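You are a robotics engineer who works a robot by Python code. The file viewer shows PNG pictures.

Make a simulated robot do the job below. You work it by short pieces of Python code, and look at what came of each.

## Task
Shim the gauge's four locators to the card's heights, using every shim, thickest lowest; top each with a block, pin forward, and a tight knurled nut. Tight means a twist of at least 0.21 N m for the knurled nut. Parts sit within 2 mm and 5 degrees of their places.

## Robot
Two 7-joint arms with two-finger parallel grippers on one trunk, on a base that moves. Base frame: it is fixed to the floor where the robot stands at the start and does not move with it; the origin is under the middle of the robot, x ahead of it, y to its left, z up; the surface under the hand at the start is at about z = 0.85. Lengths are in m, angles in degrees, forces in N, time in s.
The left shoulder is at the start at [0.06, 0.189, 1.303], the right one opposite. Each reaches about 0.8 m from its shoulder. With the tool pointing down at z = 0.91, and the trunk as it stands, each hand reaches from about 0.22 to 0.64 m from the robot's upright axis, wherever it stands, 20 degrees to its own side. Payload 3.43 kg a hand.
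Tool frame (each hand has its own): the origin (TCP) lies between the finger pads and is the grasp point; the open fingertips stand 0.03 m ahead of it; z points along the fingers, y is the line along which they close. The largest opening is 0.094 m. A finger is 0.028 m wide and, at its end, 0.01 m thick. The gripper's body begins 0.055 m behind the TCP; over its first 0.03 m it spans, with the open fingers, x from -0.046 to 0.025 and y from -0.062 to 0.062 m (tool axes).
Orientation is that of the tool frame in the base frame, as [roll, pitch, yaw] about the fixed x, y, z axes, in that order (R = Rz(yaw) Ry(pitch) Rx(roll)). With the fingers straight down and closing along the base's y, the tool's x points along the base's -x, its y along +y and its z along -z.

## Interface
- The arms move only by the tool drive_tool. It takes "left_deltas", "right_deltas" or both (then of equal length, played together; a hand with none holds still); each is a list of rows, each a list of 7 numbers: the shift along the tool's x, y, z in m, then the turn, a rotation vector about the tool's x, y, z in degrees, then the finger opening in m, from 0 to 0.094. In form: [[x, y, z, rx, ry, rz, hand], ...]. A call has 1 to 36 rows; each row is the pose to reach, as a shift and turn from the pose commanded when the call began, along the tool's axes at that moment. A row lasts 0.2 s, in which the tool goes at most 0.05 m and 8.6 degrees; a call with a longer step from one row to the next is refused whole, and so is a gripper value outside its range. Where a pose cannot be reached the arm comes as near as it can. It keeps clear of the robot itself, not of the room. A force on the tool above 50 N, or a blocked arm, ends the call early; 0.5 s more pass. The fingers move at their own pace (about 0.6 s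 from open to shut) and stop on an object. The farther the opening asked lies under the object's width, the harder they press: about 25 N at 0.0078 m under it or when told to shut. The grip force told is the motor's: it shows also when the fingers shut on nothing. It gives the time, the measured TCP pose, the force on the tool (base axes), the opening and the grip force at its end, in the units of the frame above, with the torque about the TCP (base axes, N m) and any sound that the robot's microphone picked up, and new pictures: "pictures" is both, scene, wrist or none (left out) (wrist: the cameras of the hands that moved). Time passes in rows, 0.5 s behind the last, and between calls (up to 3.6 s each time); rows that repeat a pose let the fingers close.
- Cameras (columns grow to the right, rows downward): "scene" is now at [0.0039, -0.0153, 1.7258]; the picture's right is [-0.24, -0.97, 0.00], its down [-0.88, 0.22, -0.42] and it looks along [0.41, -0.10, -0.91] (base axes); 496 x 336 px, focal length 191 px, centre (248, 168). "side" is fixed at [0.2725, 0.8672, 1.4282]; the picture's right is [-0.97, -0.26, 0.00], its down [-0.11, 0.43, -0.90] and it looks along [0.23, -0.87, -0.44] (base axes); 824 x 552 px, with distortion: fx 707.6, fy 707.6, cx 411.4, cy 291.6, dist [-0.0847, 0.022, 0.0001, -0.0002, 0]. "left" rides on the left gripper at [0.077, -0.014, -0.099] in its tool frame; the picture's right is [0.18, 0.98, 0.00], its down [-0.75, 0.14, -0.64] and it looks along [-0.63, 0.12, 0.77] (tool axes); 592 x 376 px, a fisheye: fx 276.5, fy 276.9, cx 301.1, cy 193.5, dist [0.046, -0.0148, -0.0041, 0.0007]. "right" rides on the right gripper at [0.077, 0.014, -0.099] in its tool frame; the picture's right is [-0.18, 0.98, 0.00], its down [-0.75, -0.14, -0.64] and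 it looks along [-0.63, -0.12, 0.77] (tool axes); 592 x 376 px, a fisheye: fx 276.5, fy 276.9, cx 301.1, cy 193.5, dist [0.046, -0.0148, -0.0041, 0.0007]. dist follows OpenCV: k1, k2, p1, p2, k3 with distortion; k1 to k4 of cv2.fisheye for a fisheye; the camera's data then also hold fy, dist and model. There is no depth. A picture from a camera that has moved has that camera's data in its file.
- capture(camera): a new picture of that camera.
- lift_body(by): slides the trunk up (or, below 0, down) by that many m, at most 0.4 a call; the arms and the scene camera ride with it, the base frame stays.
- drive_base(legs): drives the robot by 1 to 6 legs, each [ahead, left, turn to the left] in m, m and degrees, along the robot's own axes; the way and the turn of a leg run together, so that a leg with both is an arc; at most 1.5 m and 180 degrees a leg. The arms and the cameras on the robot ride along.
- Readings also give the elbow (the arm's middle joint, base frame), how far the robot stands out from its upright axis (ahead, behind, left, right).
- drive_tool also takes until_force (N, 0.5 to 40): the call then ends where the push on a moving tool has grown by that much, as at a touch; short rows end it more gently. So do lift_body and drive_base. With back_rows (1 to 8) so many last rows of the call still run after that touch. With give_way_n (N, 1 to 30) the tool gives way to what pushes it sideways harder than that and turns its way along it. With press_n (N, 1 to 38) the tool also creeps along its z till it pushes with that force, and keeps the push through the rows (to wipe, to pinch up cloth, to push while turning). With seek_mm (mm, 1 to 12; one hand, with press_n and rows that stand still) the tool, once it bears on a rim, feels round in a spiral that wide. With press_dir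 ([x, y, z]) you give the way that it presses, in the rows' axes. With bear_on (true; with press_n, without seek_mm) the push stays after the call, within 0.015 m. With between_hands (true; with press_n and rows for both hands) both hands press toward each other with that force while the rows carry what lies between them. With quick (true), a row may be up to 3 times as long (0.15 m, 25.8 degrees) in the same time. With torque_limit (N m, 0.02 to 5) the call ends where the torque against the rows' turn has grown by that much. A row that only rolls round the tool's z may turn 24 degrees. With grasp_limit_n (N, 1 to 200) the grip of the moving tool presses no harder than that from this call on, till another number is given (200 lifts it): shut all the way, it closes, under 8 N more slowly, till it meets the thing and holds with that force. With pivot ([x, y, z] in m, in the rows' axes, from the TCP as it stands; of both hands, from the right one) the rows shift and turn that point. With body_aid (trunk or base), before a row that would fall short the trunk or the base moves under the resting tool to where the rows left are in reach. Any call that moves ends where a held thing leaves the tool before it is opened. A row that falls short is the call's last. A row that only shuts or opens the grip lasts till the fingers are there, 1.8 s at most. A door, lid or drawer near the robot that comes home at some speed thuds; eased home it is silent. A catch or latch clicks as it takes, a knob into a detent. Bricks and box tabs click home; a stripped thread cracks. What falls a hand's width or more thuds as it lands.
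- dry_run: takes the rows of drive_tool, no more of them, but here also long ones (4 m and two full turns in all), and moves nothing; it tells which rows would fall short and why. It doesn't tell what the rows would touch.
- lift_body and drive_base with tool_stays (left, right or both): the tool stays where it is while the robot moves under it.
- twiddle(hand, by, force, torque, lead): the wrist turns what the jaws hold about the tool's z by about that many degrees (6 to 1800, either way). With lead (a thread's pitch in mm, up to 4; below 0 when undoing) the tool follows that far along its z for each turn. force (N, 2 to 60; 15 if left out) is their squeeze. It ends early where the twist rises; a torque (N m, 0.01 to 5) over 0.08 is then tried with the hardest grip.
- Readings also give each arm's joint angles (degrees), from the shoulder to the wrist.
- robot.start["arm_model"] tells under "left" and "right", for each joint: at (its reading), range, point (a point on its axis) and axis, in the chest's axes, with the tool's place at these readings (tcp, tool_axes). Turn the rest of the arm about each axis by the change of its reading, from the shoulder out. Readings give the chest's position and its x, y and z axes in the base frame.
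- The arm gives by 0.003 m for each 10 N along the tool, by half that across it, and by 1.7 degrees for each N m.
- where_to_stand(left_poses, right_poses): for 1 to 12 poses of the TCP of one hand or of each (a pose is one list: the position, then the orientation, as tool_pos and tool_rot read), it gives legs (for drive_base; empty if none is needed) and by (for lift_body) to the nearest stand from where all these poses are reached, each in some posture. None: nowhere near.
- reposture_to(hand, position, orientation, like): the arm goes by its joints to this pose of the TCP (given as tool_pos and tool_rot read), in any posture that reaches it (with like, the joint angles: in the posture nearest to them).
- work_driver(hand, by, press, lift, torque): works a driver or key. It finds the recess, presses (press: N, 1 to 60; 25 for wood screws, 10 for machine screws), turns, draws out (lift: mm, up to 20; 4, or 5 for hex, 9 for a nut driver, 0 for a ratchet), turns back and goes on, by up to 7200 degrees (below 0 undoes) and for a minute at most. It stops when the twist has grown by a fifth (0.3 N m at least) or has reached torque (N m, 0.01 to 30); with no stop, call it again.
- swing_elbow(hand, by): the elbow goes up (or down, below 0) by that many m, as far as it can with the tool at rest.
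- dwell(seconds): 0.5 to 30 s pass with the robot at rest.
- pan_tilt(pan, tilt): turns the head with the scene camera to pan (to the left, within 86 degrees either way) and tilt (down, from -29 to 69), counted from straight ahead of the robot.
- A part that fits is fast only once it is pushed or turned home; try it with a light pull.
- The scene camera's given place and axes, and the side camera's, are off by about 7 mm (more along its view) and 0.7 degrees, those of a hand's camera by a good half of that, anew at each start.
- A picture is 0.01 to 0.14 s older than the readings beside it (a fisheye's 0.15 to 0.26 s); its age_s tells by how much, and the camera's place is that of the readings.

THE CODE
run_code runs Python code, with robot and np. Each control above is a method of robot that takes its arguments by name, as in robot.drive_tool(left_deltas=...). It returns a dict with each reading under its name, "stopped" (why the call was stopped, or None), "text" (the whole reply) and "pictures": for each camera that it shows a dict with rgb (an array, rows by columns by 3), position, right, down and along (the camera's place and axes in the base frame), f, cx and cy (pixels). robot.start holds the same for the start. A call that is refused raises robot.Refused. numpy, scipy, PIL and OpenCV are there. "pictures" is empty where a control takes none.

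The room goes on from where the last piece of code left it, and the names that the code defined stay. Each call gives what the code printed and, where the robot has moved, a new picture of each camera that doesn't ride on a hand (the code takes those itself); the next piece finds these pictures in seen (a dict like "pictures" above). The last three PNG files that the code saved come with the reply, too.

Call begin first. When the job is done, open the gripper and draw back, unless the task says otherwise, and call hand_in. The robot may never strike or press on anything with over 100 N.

Request:
begin()

```text
The code runs in /workdir/runs/start0.
time_s: 0.0
left_tool_pos: [0.4443, 0.1443, 1.1496]
left_tool_rot: [-180.0, 0.0, -179.9]
left_ft_force: [-0.5, -0.2, -0.2]
left_torque: [-0.02, 0.01, 0.01]
left_gripper_width: 0.0939
left_grasp_force: 0.1
left_joint angles: [-6.4, 22.4, 18.9, 100.6, 0.0, 38.2, 6.4]
left_elbow: [0.2507, 0.1684, 1.5457]
right_tool_pos: [0.3204, -0.1427, 1.2361]
right_tool_rot: [-180.0, 0.0, -179.9]
right_ft_force: [0.3, -0.4, -0.1]
right_torque: [-0.01, 0.05, 0.04]
right_gripper_width: 0.0941
right_grasp_force: 0.0
right_joint angles: [-10.3, -2.9, 11.9, 127.3, 0.0, 43.7, 10.3]
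right_elbow: [0.1084, -0.1779, 1.6142]
trunk travel left (down, up): [-0.875, 0.115]
robot x, y, heading: [-0.0037, -0.0003, -0.1]
stands out: [0.491, 0.23, 0.261, 0.265]
chest position: [0.0009, -0.001, 1.3024]
chest axes: [[1.0, 0.0, -0.0011], [0.0, 1.0, 0.0], [0.0011, 0.0, 1.0]]
head pan, tilt: [-13.9, 65.2]
at 0 s; pictures: scene, side
```

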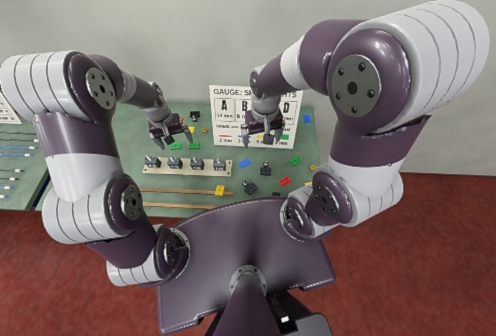

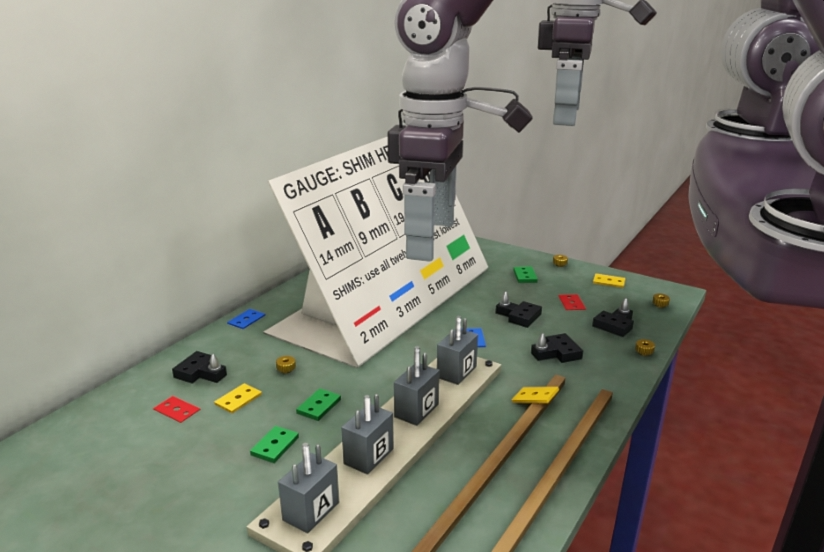

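```python
import numpy as np, json
from PIL import Image
print(robot.start.keys())
print({k:v for k,v in robot.start.items() if k not in('pictures','text')})
for c in ['left','right']:
    r=robot.capture(camera=c)
    p=r['pictures'][c]
    print({k:v for k,v in p.items() if k!='rgb'})
    Image.fromarray(p['rgb']).resize((1184,752),Image.LANCZOS).save(c+'.png')
p=robot.start['pictures']['side']
print({k:v for k,v in p.items() if k!='rgb'})
Image.fromarray(p['rgb']).resize((1648,1104),Image.LANCZOS).save('side.png')
import time
```

```text
dict_keys(['stopped', 'text', 'time_s', 'left_tool_pos', 'left_tool_rot', 'left_ft_force', 'left_torque', 'left_gripper_width', 'left_grasp_force', 'left_joint angles', 'left_elbow', 'right_tool_pos', 'right_tool_rot', 'right_ft_force', 'right_torque', 'right_gripper_width', 'right_grasp_force', 'right_joint angles', 'right_elbow', 'trunk travel left (down, up)', 'robot x, y, heading', 'stands out', 'chest position', 'chest axes', 'head pan, tilt', 'pictures', 'arm_model'])
{'stopped': None, 'time_s': 0.0, 'left_tool_pos': [0.4443, 0.1443, 1.1496], 'left_tool_rot': [-180.0, 0.0, -179.9], 'left_ft_force': [-0.5, -0.2, -0.2], 'left_torque': [-0.02, 0.01, 0.01], 'left_gripper_width': 0.0939, 'left_grasp_force': 0.1, 'left_joint angles': [-6.4, 22.4, 18.9, 100.6, 0.0, 38.2, 6.4], 'left_elbow': [0.2507, 0.1684, 1.5457], 'right_tool_pos': [0.3204, -0.1427, 1.2361], 'right_tool_rot': [-180.0, 0.0, -179.9], 'right_ft_force': [0.3, -0.4, -0.1], 'right_torque': [-0.01, 0.05, 0.04], 'right_gripper_width': 0.0941, 'right_grasp_force': 0.0, 'right_joint angles': [-10.3, -2.9, 11.9, 127.3, 0.0, 43.7, 10.3], 'right_elbow': [0.1084, -0.1779, 1.6142], 'trunk travel left (down, up)': [-0.875, 0.115], 'robot x, y, heading': [-0.0037, -0.0003, -0.1], 'stands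 out': [0.491, 0.23, 0.261, 0.265], 'chest position': [0.0009, -0.001, 1.3024], 'chest axes': [[1.0, 0.0, -0.0011], [0.0, 1.0, 0.0], [0.0011, 0.0, 1.0]], 'head pan, tilt': [-13.9, 65.2], 'arm_model': {'left': {'at': [-6.4, 22.36, 18.87, 100.58, 0.0, 38.19, 6.4], 'range': [[-129.0, 129.0], [-18.0, 155.0], [-26.0, 95.0], [2.0, 147.0], [-164.0, 164.0], [-115.0, 55.0], [-172.0, 172.0]], 'point': [[0.0587, 0.1889, -0.0995], [0.0586, 0.1889, 0.0005], [0.1184, 0.1822, 0.1474], [0.2482, 0.1676, 0.244], [0.3285, 0.1586, 0.1975], [0.4417, 0.1459, 0.0531], [0.4418, 0.1459, -0.0169]], 'axis': [[-0.0011, 0.0, 1.0], [0.1114, 0.9938, 0.0001], [0.1114, 0.9938, 0.0001], [0.1114, 0.9938, 0.0001], [-0.6153, 0.0689, 0.7853], [0.1115, 0.9938, 0.0001], [-0.0011, 0.0, 1.0]], 'slides': [False, False, False, False, False, False, False], 'tcp': [0.4419, 0.1459, -0.1519], 'tool_axes': [[-1.0, 0.0001, -0.0011], [0.0001, 1.0, 0.0], [0.0011, 0.0, -1.0]]}, 'right': {'at': [-10.31, -2.85, 11.89, 127.26, 0.0, 43.7, 10.31], 'range': [[-129.0, 129.0], [-18.0, 155.0], [-26.0, 95.0], [2.0, 147.0], [-164.0, 164.0], [-115.0, 55.0], [-172.0, 172.0]], 'point': [[0.0587, -0.1888, -0.0995], [0.0586, -0.1888, 0.0005], [0.0506, -0.1902, 0.159], [0.1087, -0.1796, 0.3104], [0.1922, -0.1644, 0.2719], [0.3174, -0.1417, 0.1391], [0.3175, -0.1417, 0.0691]], 'axis': [[0.0011, 0.0, -1.0], [-0.179, 0.9839, -0.0002], [-0.179, 0.9839, -0.0002], [-0.179, 0.9839, -0.0002], [0.6805, 0.1236, -0.7222], [-0.179, 0.9838, -0.0003], [0.0011, -0.0001, -1.0]], 'slides': [False, False, False, False, False, False, False], 'tcp': [0.3176, -0.1417, -0.0659], 'tool_axes': [[-1.0, -0.0001, -0.0011], [-0.0001, 1.0, -0.0001], [0.0011, -0.0001, -1.0]]}}}
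{'position': array([0.3669, 0.1321, 1.2479]), 'right': array([-0.1845,  0.9828,  0.0011]), 'down': array([0.7542, 0.1409, 0.6413]), 'along': array([ 0.6301,  0.1191, -0.7673]), 'f': 276.5, 'cx': 301.1, 'cy': 193.5, 'fy': 276.9, 'dist': array([ 0.046 , -0.0148, -0.0041,  0.0007]), 'model': 'fisheye', 'age_s': 0.213}
{'position': array([ 0.2432, -0.1278,  1.3336]), 'right': array([1.835e-01, 9.830e-01, 5.000e-04]), 'down': array([ 0.7537, -0.1409,  0.6419]), 'along': array([ 0.6311, -0.1174, -0.7668]), 'f': 276.5, 'cx': 301.1, 'cy': 193.5, 'fy': 276.9, 'dist': array([ 0.046 , -0.0148, -0.0041,  0.0007]), 'model': 'fisheye', 'age_s': 0.234}
{'position': array([0.2725, 0.8672, 1.4282]), 'right': array([-0.9668, -0.2556,  0.    ]), 'down': array([-0.1132,  0.4282, -0.8966]), 'along': array([ 0.2292, -0.8668, -0.4429]), 'f': 707.6, 'cx': 411.4, 'cy': 291.6, 'fy': 707.6, 'dist': array([-0.0847,  0.022 ,  0.0001, -0.0002,  0.    ]), 'model': 'radial', 'age_s': 0.09}
at 0 s; pictures: left.png, right.png, side.png
```

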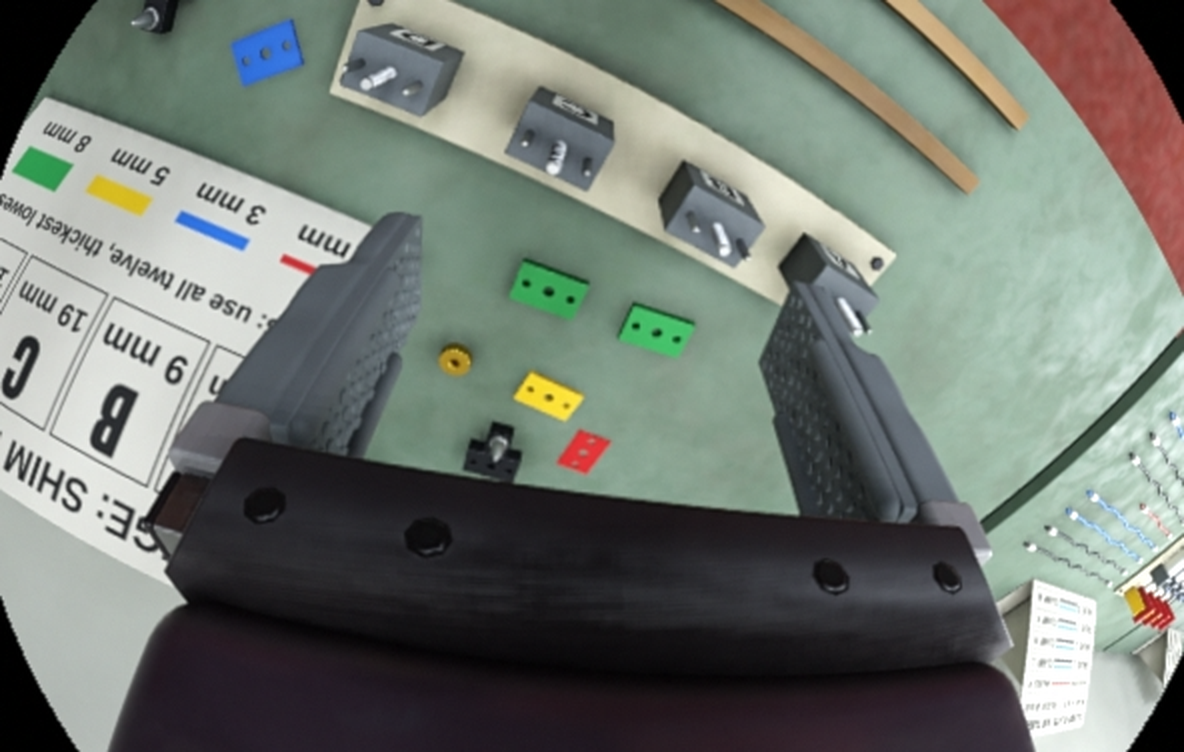

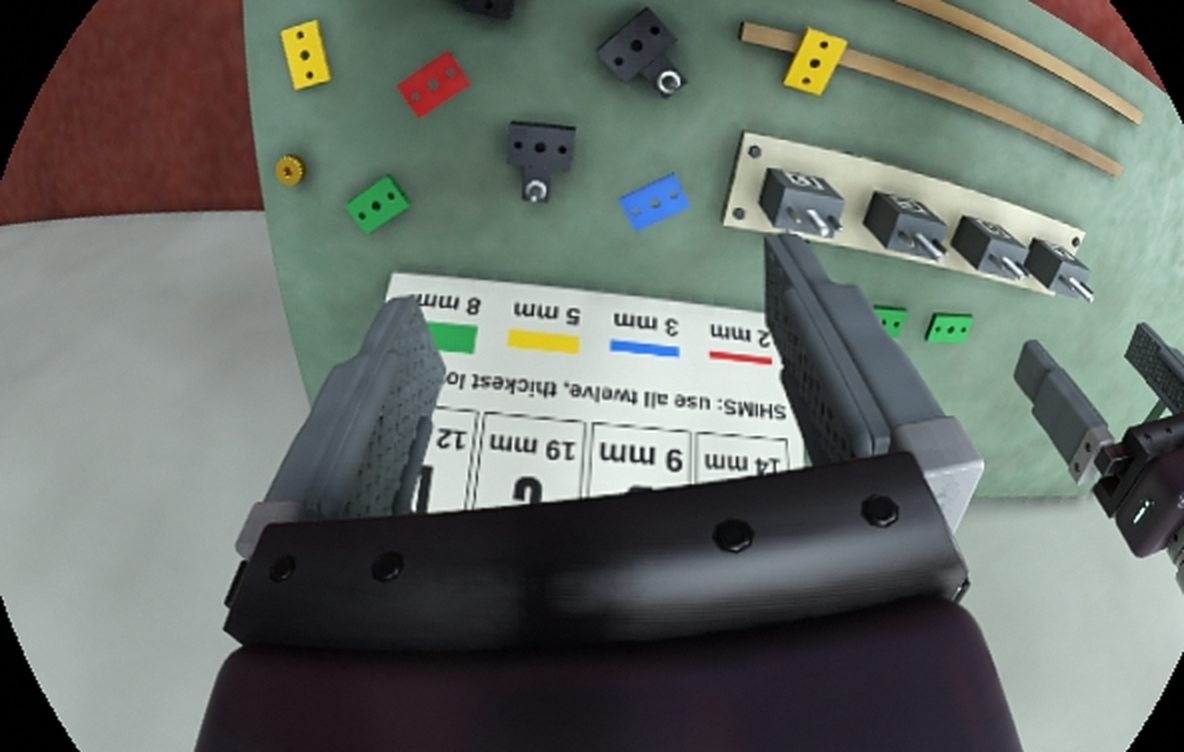

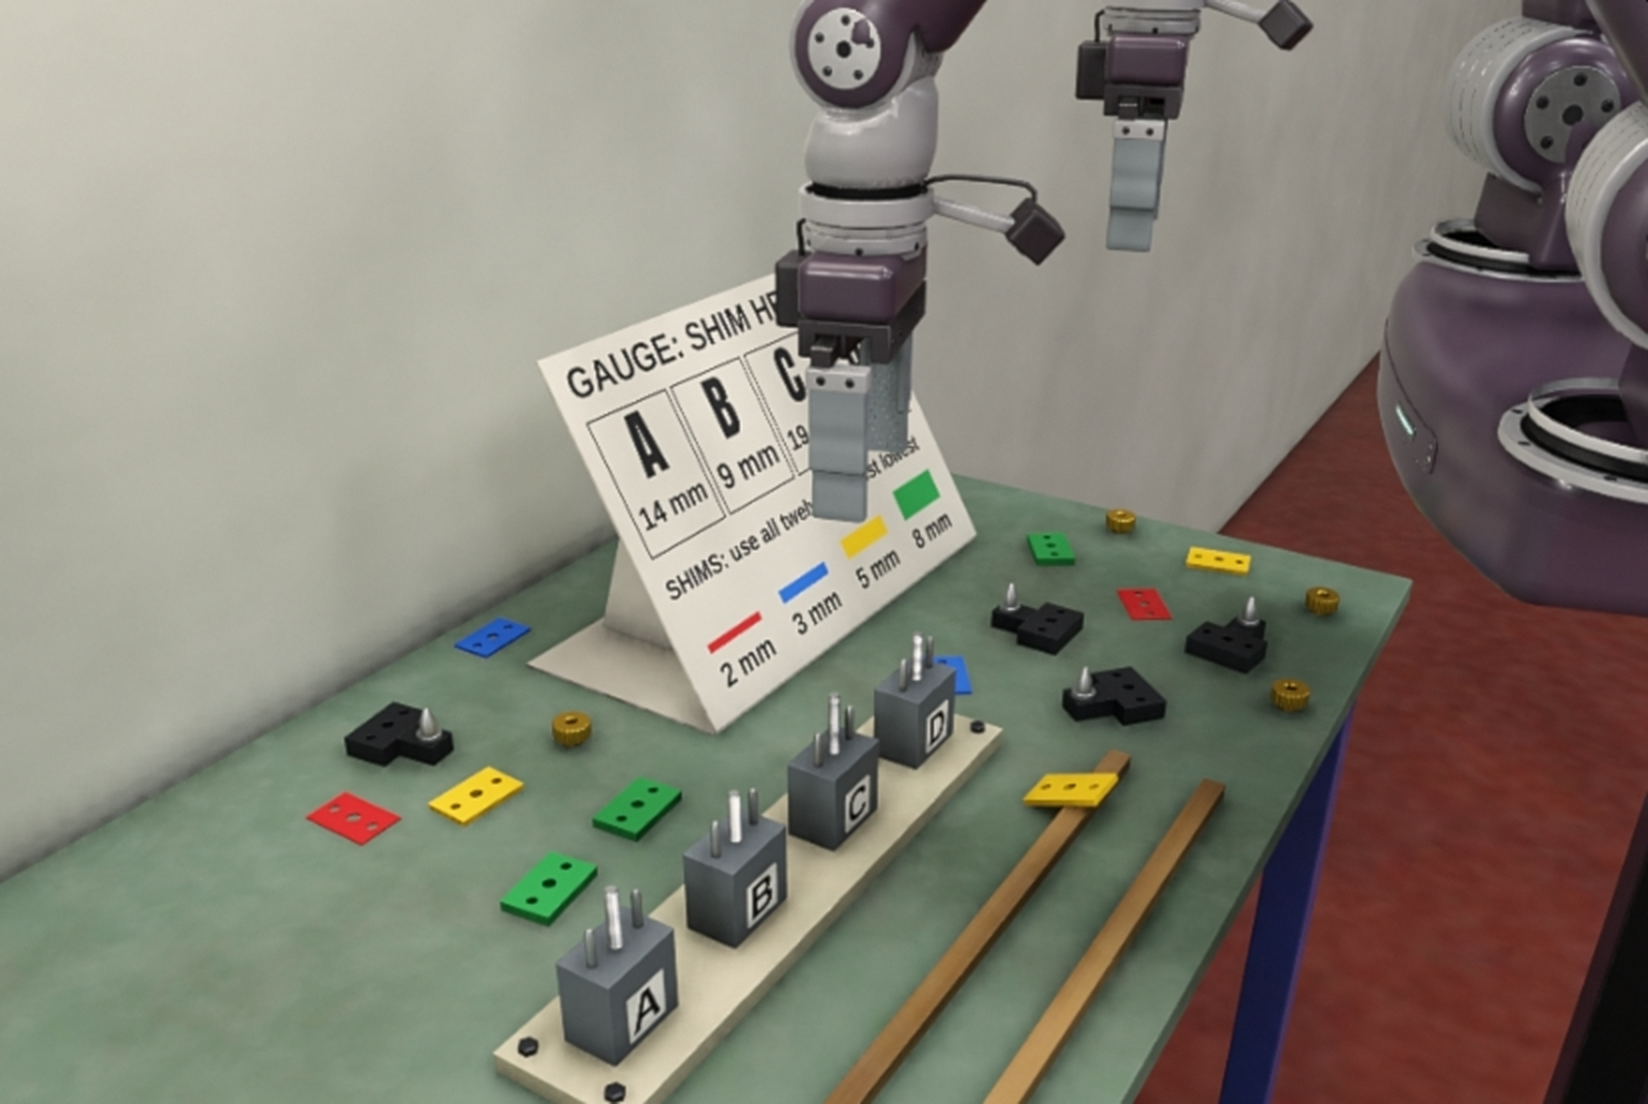

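```python
lib = r'''
import numpy as np, cv2, pickle, time
from PIL import Image, ImageDraw
from scipy.spatial.transform import Rotation as Rot
from scipy.optimize import least_squares
np.set_printoptions(precision=4,suppress=True,linewidth=160)
def rpy2R(r): return Rot.from_euler('xyz',r,degrees=True).as_matrix()
def R2rpy(R): return Rot.from_matrix(R).as_euler('xyz',degrees=True)
def Rz(a): return Rot.from_euler('z',a,degrees=True).as_matrix()
def Ry(a): return Rot.from_euler('y',a,degrees=True).as_matrix()
def Rx(a): return Rot.from_euler('x',a,degrees=True).as_matrix()
RD=np.diag([-1.,1,-1])
def down(yaw=0): return Rz(yaw)@RD
def camR(p): 
    R=np.array([p['right'],p['down'],p['along']],float).T
    u,s,vt=np.linalg.svd(R); return u@vt
def proj(p,P):
    P=np.asarray(P,float); sh=P.shape[:-1]
    X=(P.reshape(-1,3)-np.asarray(p['position']))@camR(p)
    fx=p['f']; fy=p.get('fy',fx)
    m=p.get('model',None)
    if m=='fisheye':
        r=np.hypot(X[:,0],X[:,1])+1e-12; th=np.arctan2(r,X[:,2]); k=p['dist']
        td=th*(1+k[0]*th**2+k[1]*th**4+k[2]*th**6+k[3]*th**8)
        x=X[:,0]/r*td; y=X[:,1]/r*td
        x=np.where(th>1.5,99,x)
    else:
        z=np.maximum(X[:,2],1e-4); x=X[:,0]/z; y=X[:,1]/z
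        if m is not None:
            k=p['dist']; r2=x*x+y*y; d=1+k[0]*r2+k[1]*r2*r2+k[4]*r2**3
            x,y=x*d+2*k[2]*x*y+k[3]*(r2+2*x*x), y*d+k[2]*(r2+2*y*y)+2*k[3]*x*y
    return np.stack([fx*x+p['cx'],fy*y+p['cy']],-1).reshape(sh+(2,))
def ray(p,uv):
    uv=np.asarray(uv,float); sh=uv.shape[:-1]; uv=uv.reshape(-1,2)
    fx=p['f']; fy=p.get('fy',fx)
    x=(uv[:,0]-p['cx'])/fx; y=(uv[:,1]-p['cy'])/fy
    m=p.get('model',None)
    if m=='fisheye':
        td=np.hypot(x,y)+1e-12; th=td.copy(); k=p['dist']
        for i in range(20): th=td/(1+k[0]*th**2+k[1]*th**4+k[2]*th**6+k[3]*th**8)
        d=np.stack([x/td*np.sin(th),y/td*np.sin(th),np.cos(th)],-1)
    else:
        if m is not None:
            k=p['dist']; x0,y0=x.copy(),y.copy()
            for i in range(20):
                r2=x*x+y*y; dd=1+k[0]*r2+k[1]*r2*r2+k[4]*r2**3
                x,y=(x0-(2*k[2]*x*y+k[3]*(r2+2*x*x)))/dd,(y0-(k[2]*(r2+2*y*y)+2*k[3]*x*y))/dd
        d=np.stack([x,y,np.ones_like(x)],-1); d/=np.linalg.norm(d,axis=1,keepdims=True)
    return (d@camR(p).T).reshape(sh+(3,))
def onz(p,uv,z):
    d=ray(p,uv); o=np.asarray(p['position']); t=(z-o[2])/d[...,2]
    return o+d*t[...,None]
def tri(obs):
    A=np.zeros((3,3)); b=np.zeros(3)
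    for p,uv in obs:
        d=ray(p,uv); M=np.eye(3)-np.outer(d,d); A+=M; b+=M@np.asarray(p['position'])
    X=np.linalg.solve(A,b)
    return X,[np.round(proj(p,X)-uv,2) for p,uv in obs]
def ortho(p,c,z,half=(0.05,0.05),res=0.0002,interp=cv2.INTER_CUBIC):
    # picture: up = +x, left = +y
    nx=int(round(2*half[0]/res)); ny=int(round(2*half[1]/res))
    X=c[0]+half[0]-(np.arange(nx)+.5)*res; Y=c[1]+half[1]-(np.arange(ny)+.5)*res
    G=np.stack(list(np.meshgrid(X,Y,indexing='ij'))+[np.full((nx,ny),z)],-1)
    uv=proj(p,G).astype(np.float32)
    return cv2.remap(p['rgb'],uv[...,0],uv[...,1],interp)
def grid(im,c,half,res,step=0.05):
    im=Image.fromarray(im); d=ImageDraw.Draw(im,'RGBA')
    for x in np.arange(np.ceil((c[0]-half[0])/step),(c[0]+half[0])/step)*step:
        r=(c[0]+half[0]-x)/res-.5; d.line([(0,r),(im.width,r)],fill=(255,255,255,70)); d.text((2,r),'%.3f'%x,fill=(255,255,0,255))
    for y in np.arange(np.ceil((c[1]-half[1])/step),(c[1]+half[1])/step)*step:
        r=(c[1]+half[1]-y)/res-.5; d.line([(r,0),(r,im.height)],fill=(255,255,255,70)); d.text((r+2,2),'%.3f'%y,fill=(255,255,0,255))
    return np.array(im)
def save(name,im,s=1):
    im=Image.fromarray(np.ascontiguousarray(im))
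    if s!=1: im=im.resize((int(im.width*s),int(im.height*s)),Image.BICUBIC)
    im.save(name+'.png')
def crop(p,uv,w,h=None,s=6):
    h=h or w
    rgb=p['rgb'] if isinstance(p,dict) else p
    u0=int(round(uv[0]))-w//2; v0=int(round(uv[1]))-h//2
    M=np.array([[s,0,-u0*s+(s-1)/2],[0,s,-v0*s+(s-1)/2]],float)
    return cv2.warpAffine(rgb,M,(w*s,h*s),flags=cv2.INTER_CUBIC),(u0,v0)
'''
open('lib.py','w').write(lib); exec(lib)
S=dict(robot.start)
def upd(r):
    for k,v in r.items():
        if k!='pictures': S[k]=v
    return r
def pose(h): return np.array(S[h+'_tool_pos'],float), rpy2R(S[h+'_tool_rot'])
r=robot.capture(camera='right'); print(r.keys()); print(r['text'])
pR=r['pictures']['right']; pL=robot.capture(camera='left')['pictures']['left']; pS=robot.start['pictures']['side']
c=(0.5,0.0); half=(0.32,0.5); res=0.0007
save('oL',grid(ortho(pL,c,0.85,half,res),c,half,res))
save('oR',grid(ortho(pR,c,0.85,half,res),c,half,res))
save('oS',grid(ortho(pS,c,0.85,half,res),c,half,res))
```

```text
dict_keys(['stopped', 'text', 'taken', 'pictures'])
taken
at 0 s; pictures: oL.png, oR.png, oS.png
```

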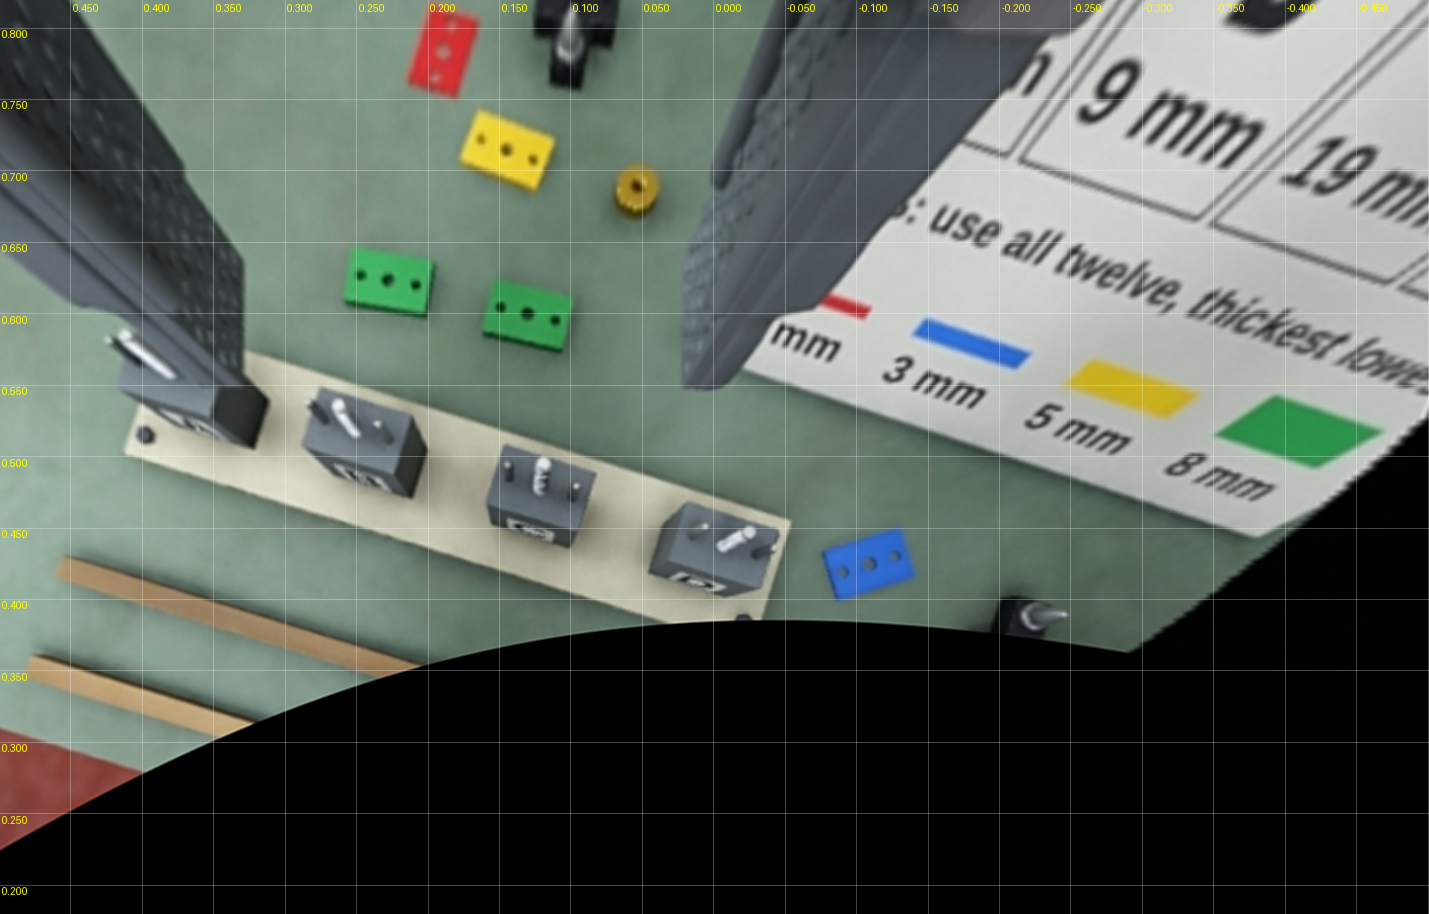

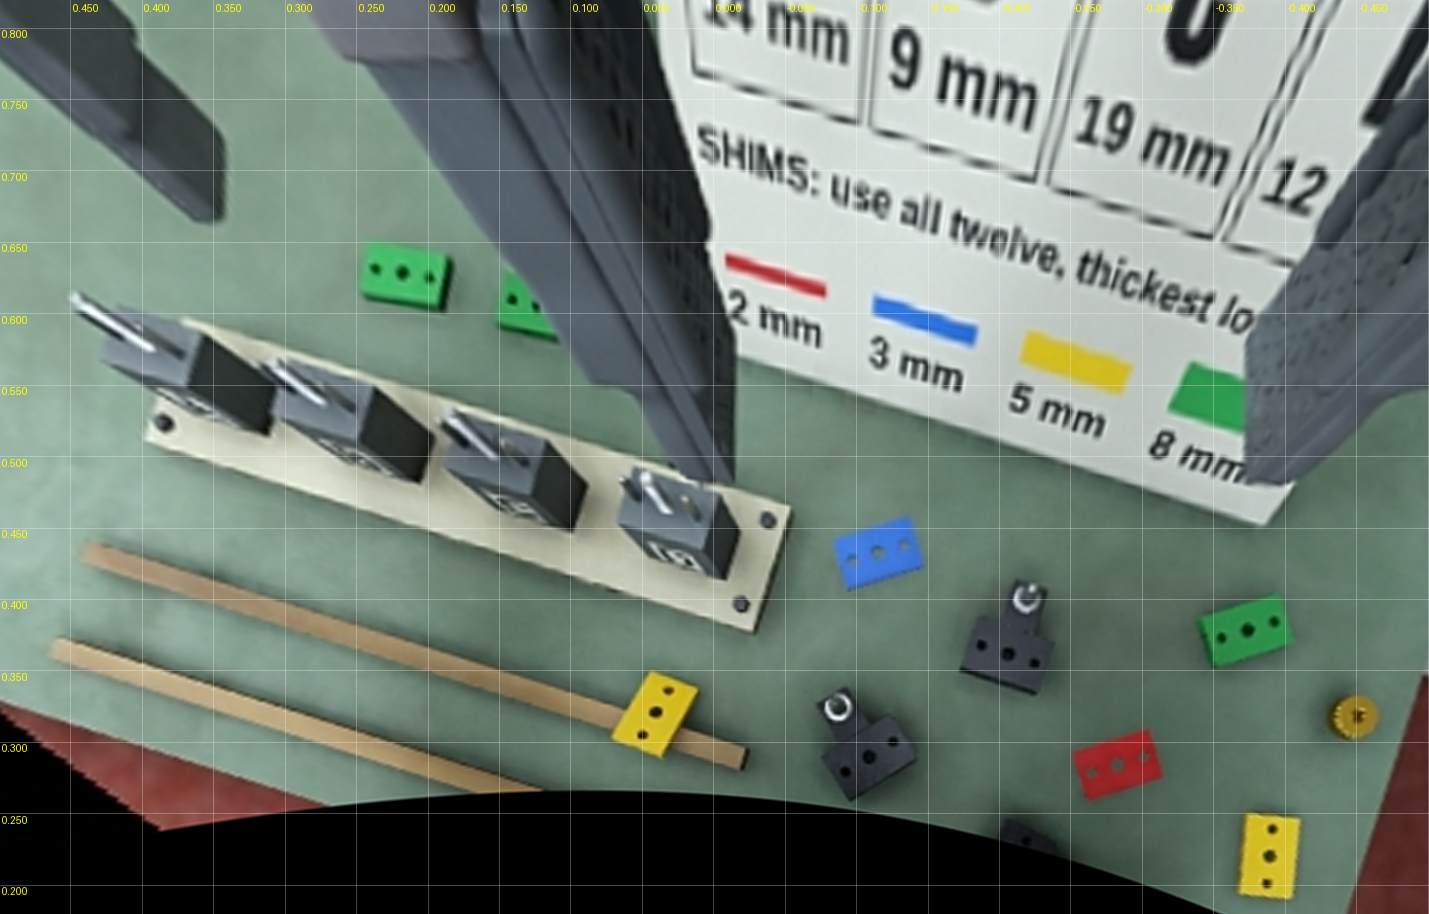

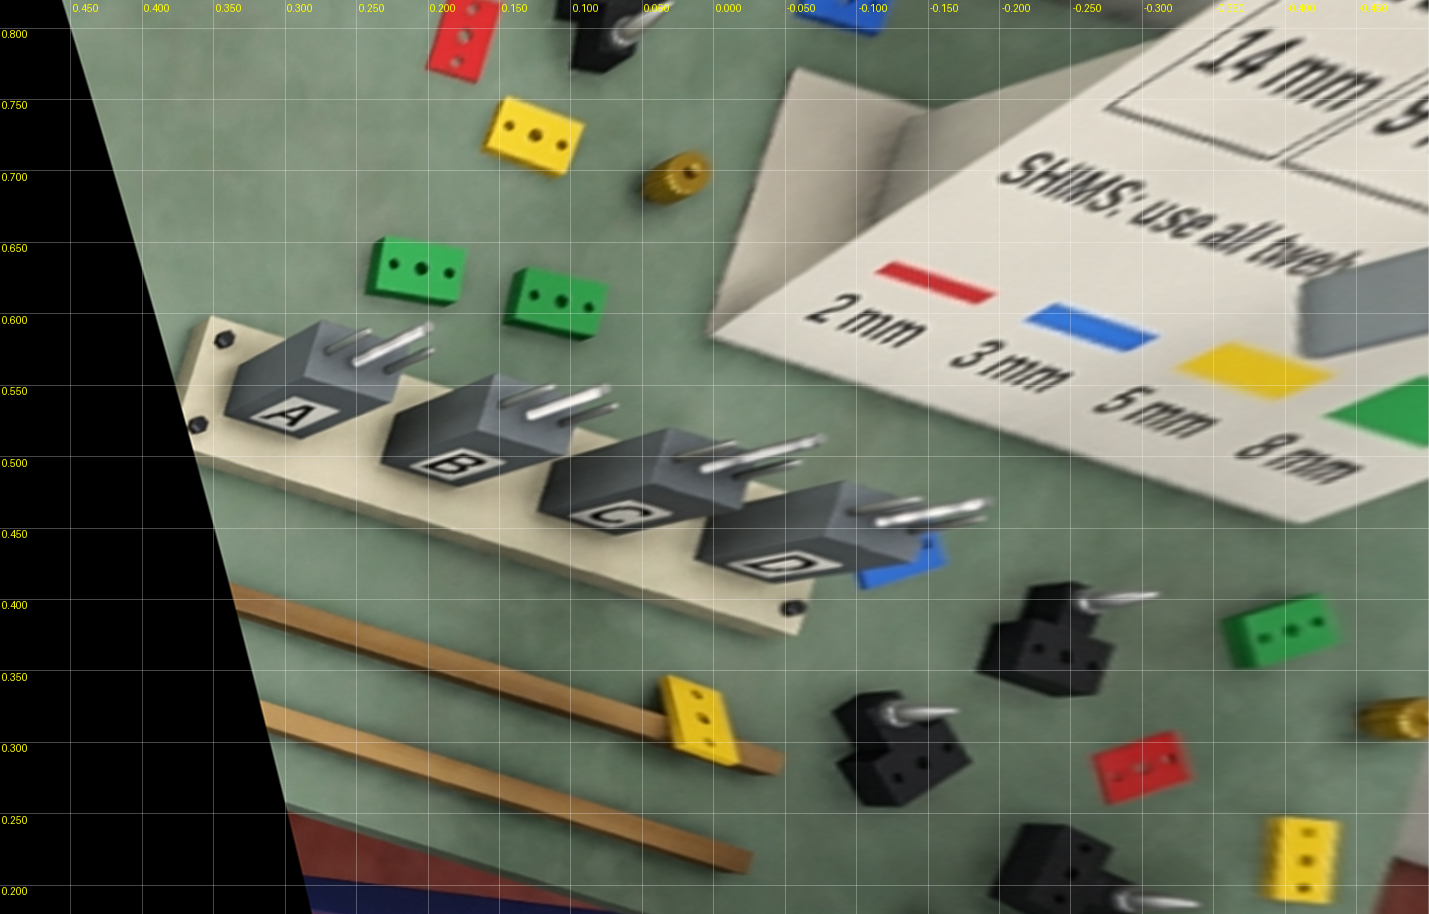

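```python
lib2 = r'''
G={'left':0.094,'right':0.094}
def rows_for(h,way,grip=None,step=0.03,astep=7.0,ease=True,p0=None,R0=None):
    if p0 is None: p0,R0=pose(h)
    rows=[]; pc,Rc=p0,R0; g=G[h]
    for w in way:
        p=np.asarray(w[0],float) if w[0] is not None else pc; R=w[1] if w[1] is not None else Rc
        if len(w)>2 and w[2] is not None: g=w[2]
        elif grip is not None: g=grip
        rv=Rot.from_matrix(Rc.T@R).as_rotvec()
        n=max(1,int(np.ceil(max(np.linalg.norm(p-pc)/step,np.degrees(np.linalg.norm(rv))/astep)-1e-6)))
        ts=list(np.arange(1,n+1)/n)
        if ease and n>=2: ts=[0.4/n]+ts[:-1]+[1-0.4/n,1.0]
        for t in ts:
            pi=pc+(p-pc)*t; Ri=Rc@Rot.from_rotvec(rv*t).as_matrix()
            rows.append((pi,Ri,g))
        pc,Rc=p,R
    return rows
def rel(rows,p0,R0):
    return [list(map(float,R0.T@(p-p0)))+list(map(float,Rot.from_matrix(R0.T@R).as_rotvec(degrees=True)))+[float(g)] for p,R,g in rows]
def brief(h,r=None):
    print(h[0],'pos',np.array(S[h+'_tool_pos']),'rot',S[h+'_tool_rot'],'F',S[h+'_ft_force'],'T',S[h+'_torque'],'w',S[h+'_gripper_width'],'gf',S[h+'_grasp_force'],('STOP: '+str(r['stopped'])) if r and r['stopped'] else '')
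STD=None
def extra(r):
    out=[]
    for l in r['text'].split('\n'):
        k=l.split(':')[0]
        if k in robot.start: continue
        out.append(l)
    if out: print('   >>',' | '.join(out))
def path(h,way,grip=None,step=0.03,astep=7.0,ease=True,hold=0,quiet=False,**kw):
    rows=rows_for(h,way,grip,step,astep,ease); rows+= [rows[-1]]*hold
    p0,R0=pose(h)
    while rows:
        ch,rows=rows[:36],rows[36:]
        r=upd(robot.drive_tool(**{h+'_deltas':rel(ch,p0,R0)},**kw))
        G[h]=ch[-1][2]; p0,R0=ch[-1][0],ch[-1][1]
        extra(r)
        if r['stopped']: break
    if not quiet or r['stopped']: brief(h,r)
    return r
def move(h,p=None,R=None,grip=None,**kw): return path(h,[(p,R)],grip,**kw)
def dry(h,way):
    p0,R0=pose(h)
    r=robot.dry_run(**{h+'_deltas':rel([(np.array(w[0],float),w[1],G[h]) for w in way],p0,R0)})
    print(r['text']); return r
def gripto(h,g,n=1,quiet=False,**kw):
    r=upd(robot.drive_tool(**{h+'_deltas':[[0,0,0,0,0,0,float(g)]]*n},**kw)); G[h]=g; extra(r)
    if not quiet: brief(h,r)
    return r
PICS=[]
def cap(h,tag=''):
    p=dict(robot.capture(camera=h)['pictures'][h]); p['h']=h; p['tag']=tag
    if h in('left','right'):
        p['tp'],p['tR']=pose(h); p['w']=S[h+'_gripper_width']
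    p['pos0']=np.array(p['position']); p['R0']=camR(p); p['id']=len(PICS)
    PICS.append(p)
    return fix(p)
def fix(p): return p
'''
open('lib2.py','w').write(lib2); exec(lib2)
r=upd(robot.pan_tilt(pan=-16,tilt=45)); extra(r)
save('sc',r['pictures']['scene']['rgb'],3)
print(tri([(pS,np.array([359,366.])),(pR,np.array([770/2,320/2]))]))
```

```text
(array([ 0.5874, -0.0073,  0.843 ]), [array([-0.08, -0.07]), array([-0.  , -0.08])])
at 1 s; pictures: scene, side, sc.png
```

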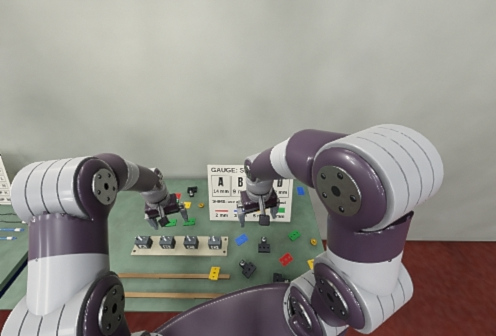

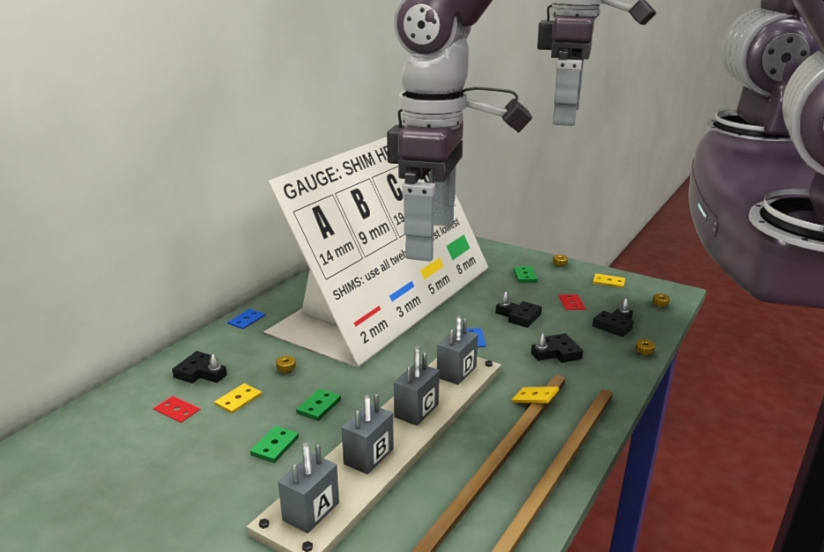

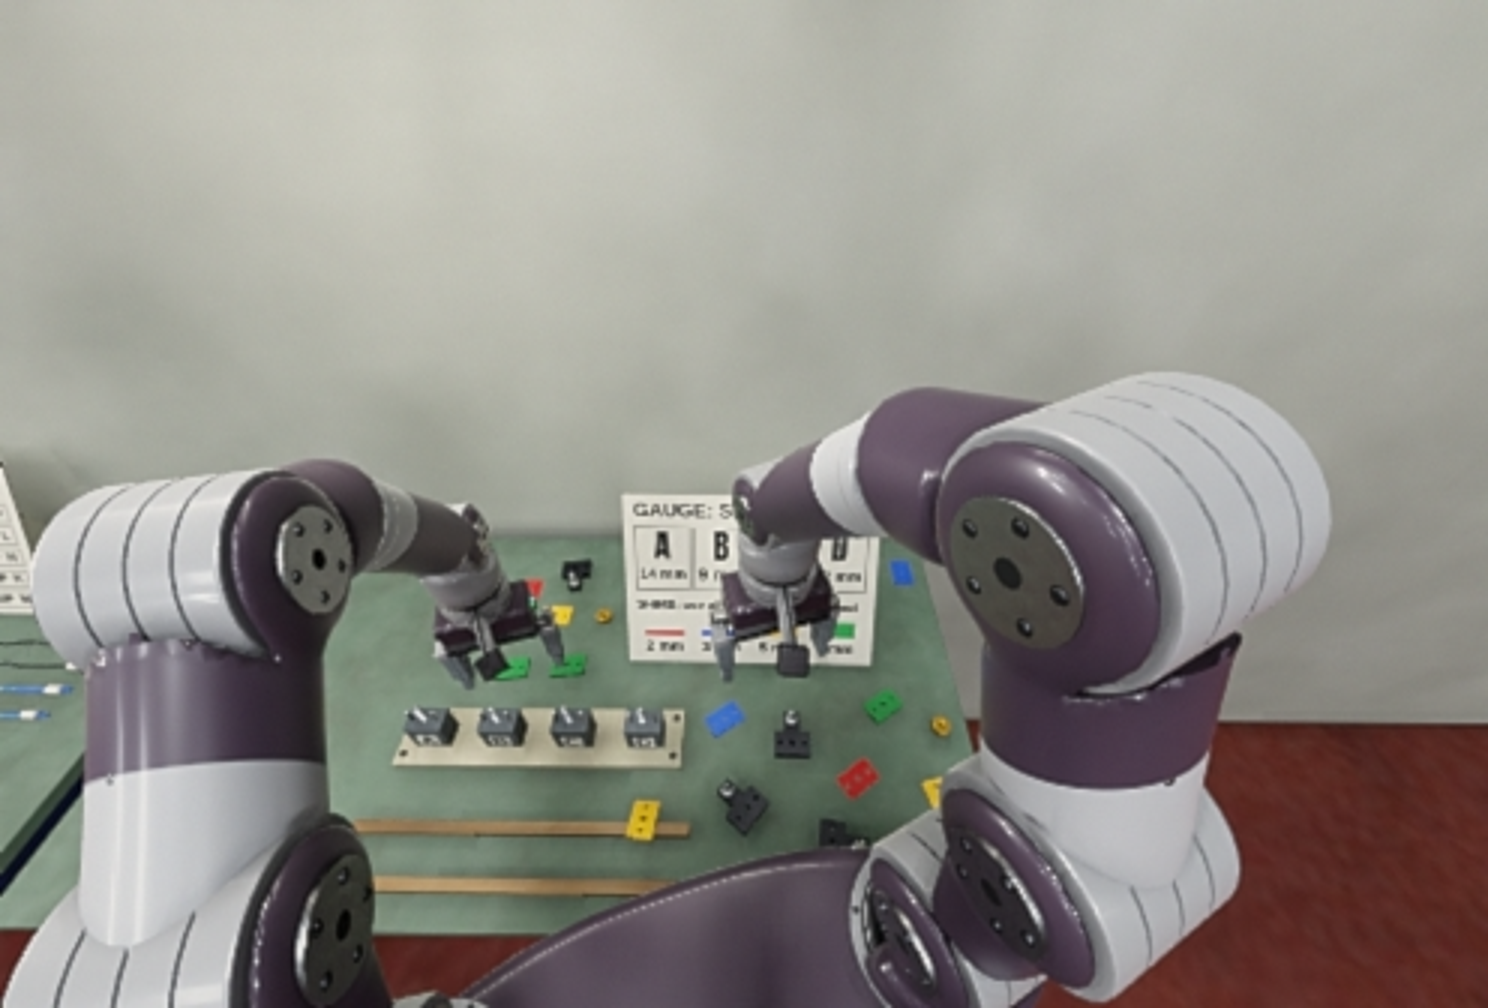

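```python
pc=r['pictures']['scene']; print({k:v for k,v in pc.items() if k!='rgb'})
c=(0.55,0.0); half=(0.5,0.75); res=0.001
save('oC',grid(ortho(pc,c,0.85,half,res),c,half,res,0.1))
save('oS',grid(ortho(pS,c,0.85,half,res),c,half,res,0.1))
print('card top left',tri([(pS,np.array([269.5,180.])),(pc,np.array([622/3-.33,494/3-.33]))]))
print('card bot left',tri([(pS,np.array([359,366.])),(pc,np.array([631/3-.33,660/3-.33]))]))
print('card bot right',tri([(pS,np.array([488,267.5])),(pc,np.array([872/3-.33,665/3-.33]))]))
```

```text
{'position': array([ 0.0258, -0.0239,  1.7526]), 'right': array([-0.2751, -0.9614,  0.0003]), 'down': array([-0.6814,  0.1948, -0.7055]), 'along': array([ 0.6782, -0.1943, -0.7087]), 'f': 191.4, 'cx': 248.0, 'cy': 168.0, 'age_s': 0.018}
card top left (array([ 0.7112, -0.0163,  1.124 ]), [array([2.45, 2.48]), array([-0.3 , -0.98])])
card bot left (array([0.573 , 0.0247, 0.8625]), [array([1.81, 1.29]), array([-0.1 , -0.65])])
card bot right (array([ 0.4457, -0.3694,  0.8666]), [array([0.62, 0.39]), array([-0.06, -0.28])])
at 1 s; pictures: oC.png, oS.png
```

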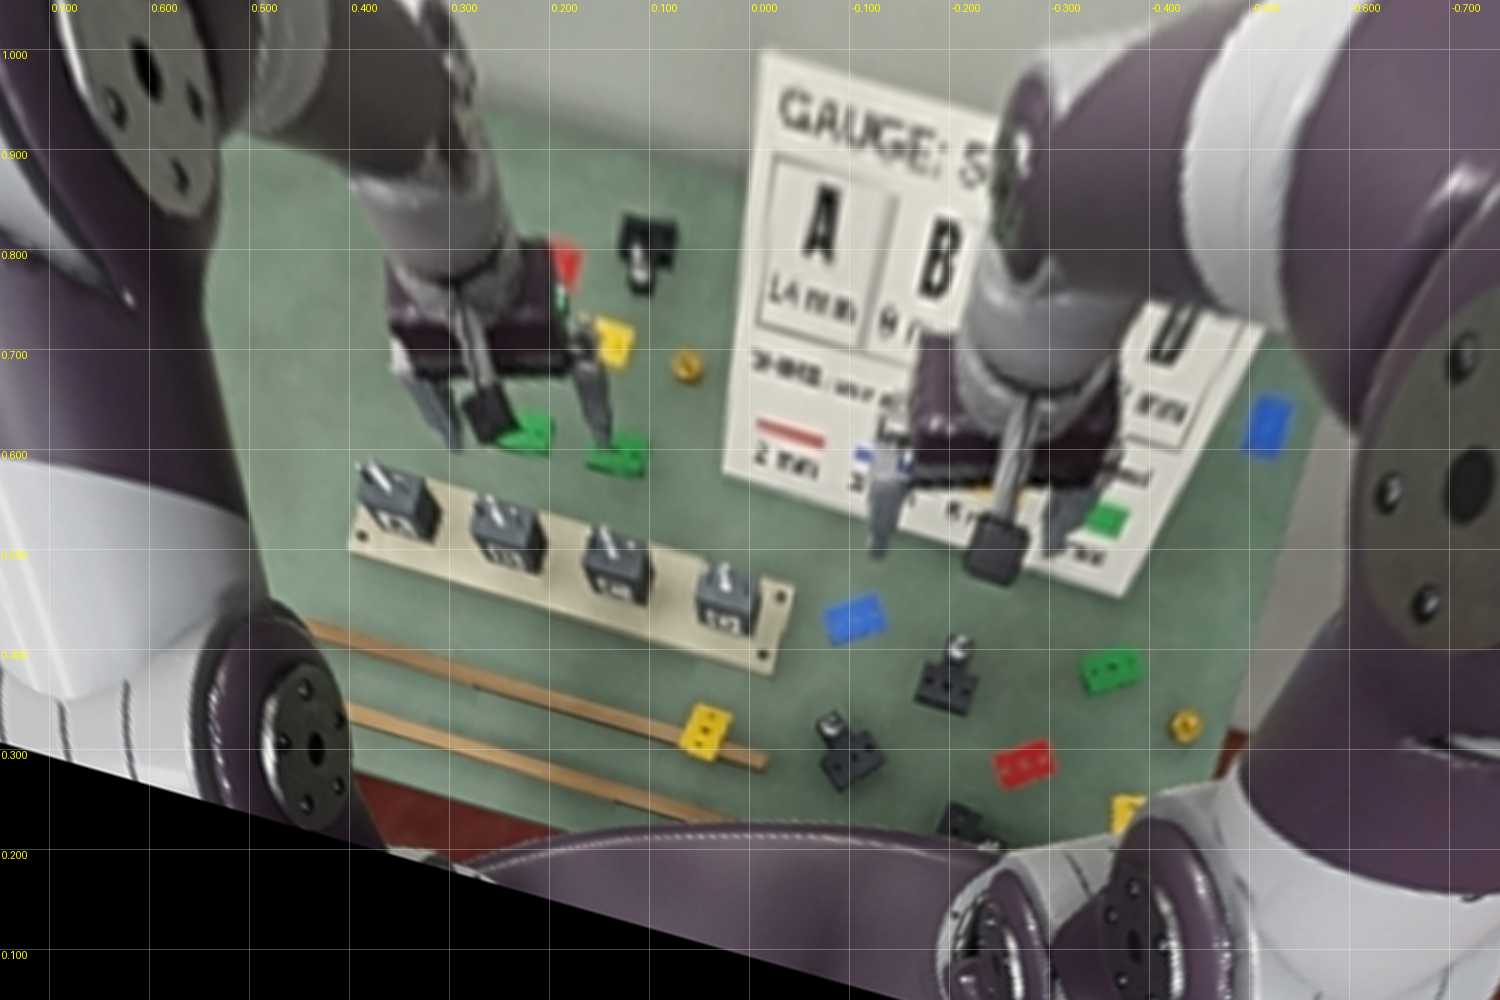

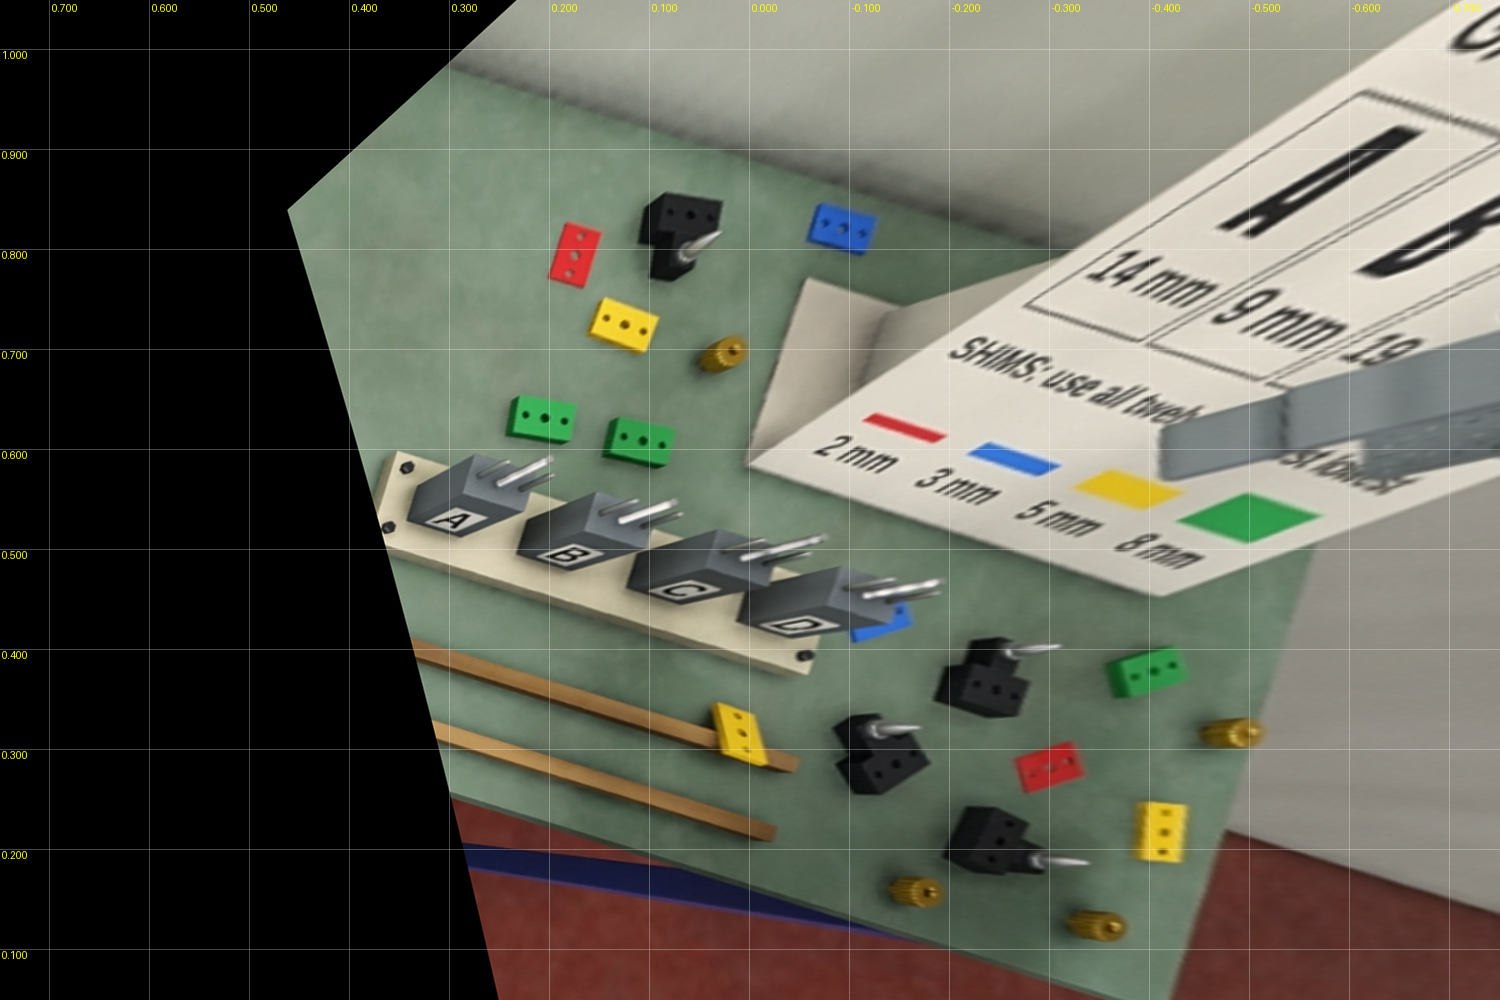

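```python
YAW=-16.3
def T(u,v,z): return Rz(YAW)@np.array([u,v,z],float)
def UV(p): return Rz(-YAW)@np.asarray(p,float)
print(UV([0.477,0.122,0]))
move('left',[0.477,0.135,1.03],down(YAW))
p=cap('left'); save('a',p['rgb'],2.5)
move('left',T(0.40,0.32,1.03),down(YAW))
p=cap('left'); save('b',p['rgb'],2.5)
```

```text
[0.4236 0.251  0.    ]
   >> left joints allow a turn about the tool's z of: [160.0, -180.0]
l pos [0.4761 0.1378 1.031 ] rot [-179.6, -0.2, 163.9] F [0.4, 0.3, 1.0] T [0.0, 0.0, 0.03] w 0.0939 gf 0.0 
   >> left joints allow a turn about the tool's z of: [150.0, -190.0]
l pos [0.4732 0.1928 1.0298] rot [179.8, 0.2, 163.3] F [0.4, -0.9, 0.7] T [0.03, -0.04, 0.0] w 0.0939 gf 0.1
at 5 s; pictures: scene, side, a.png, b.png
```

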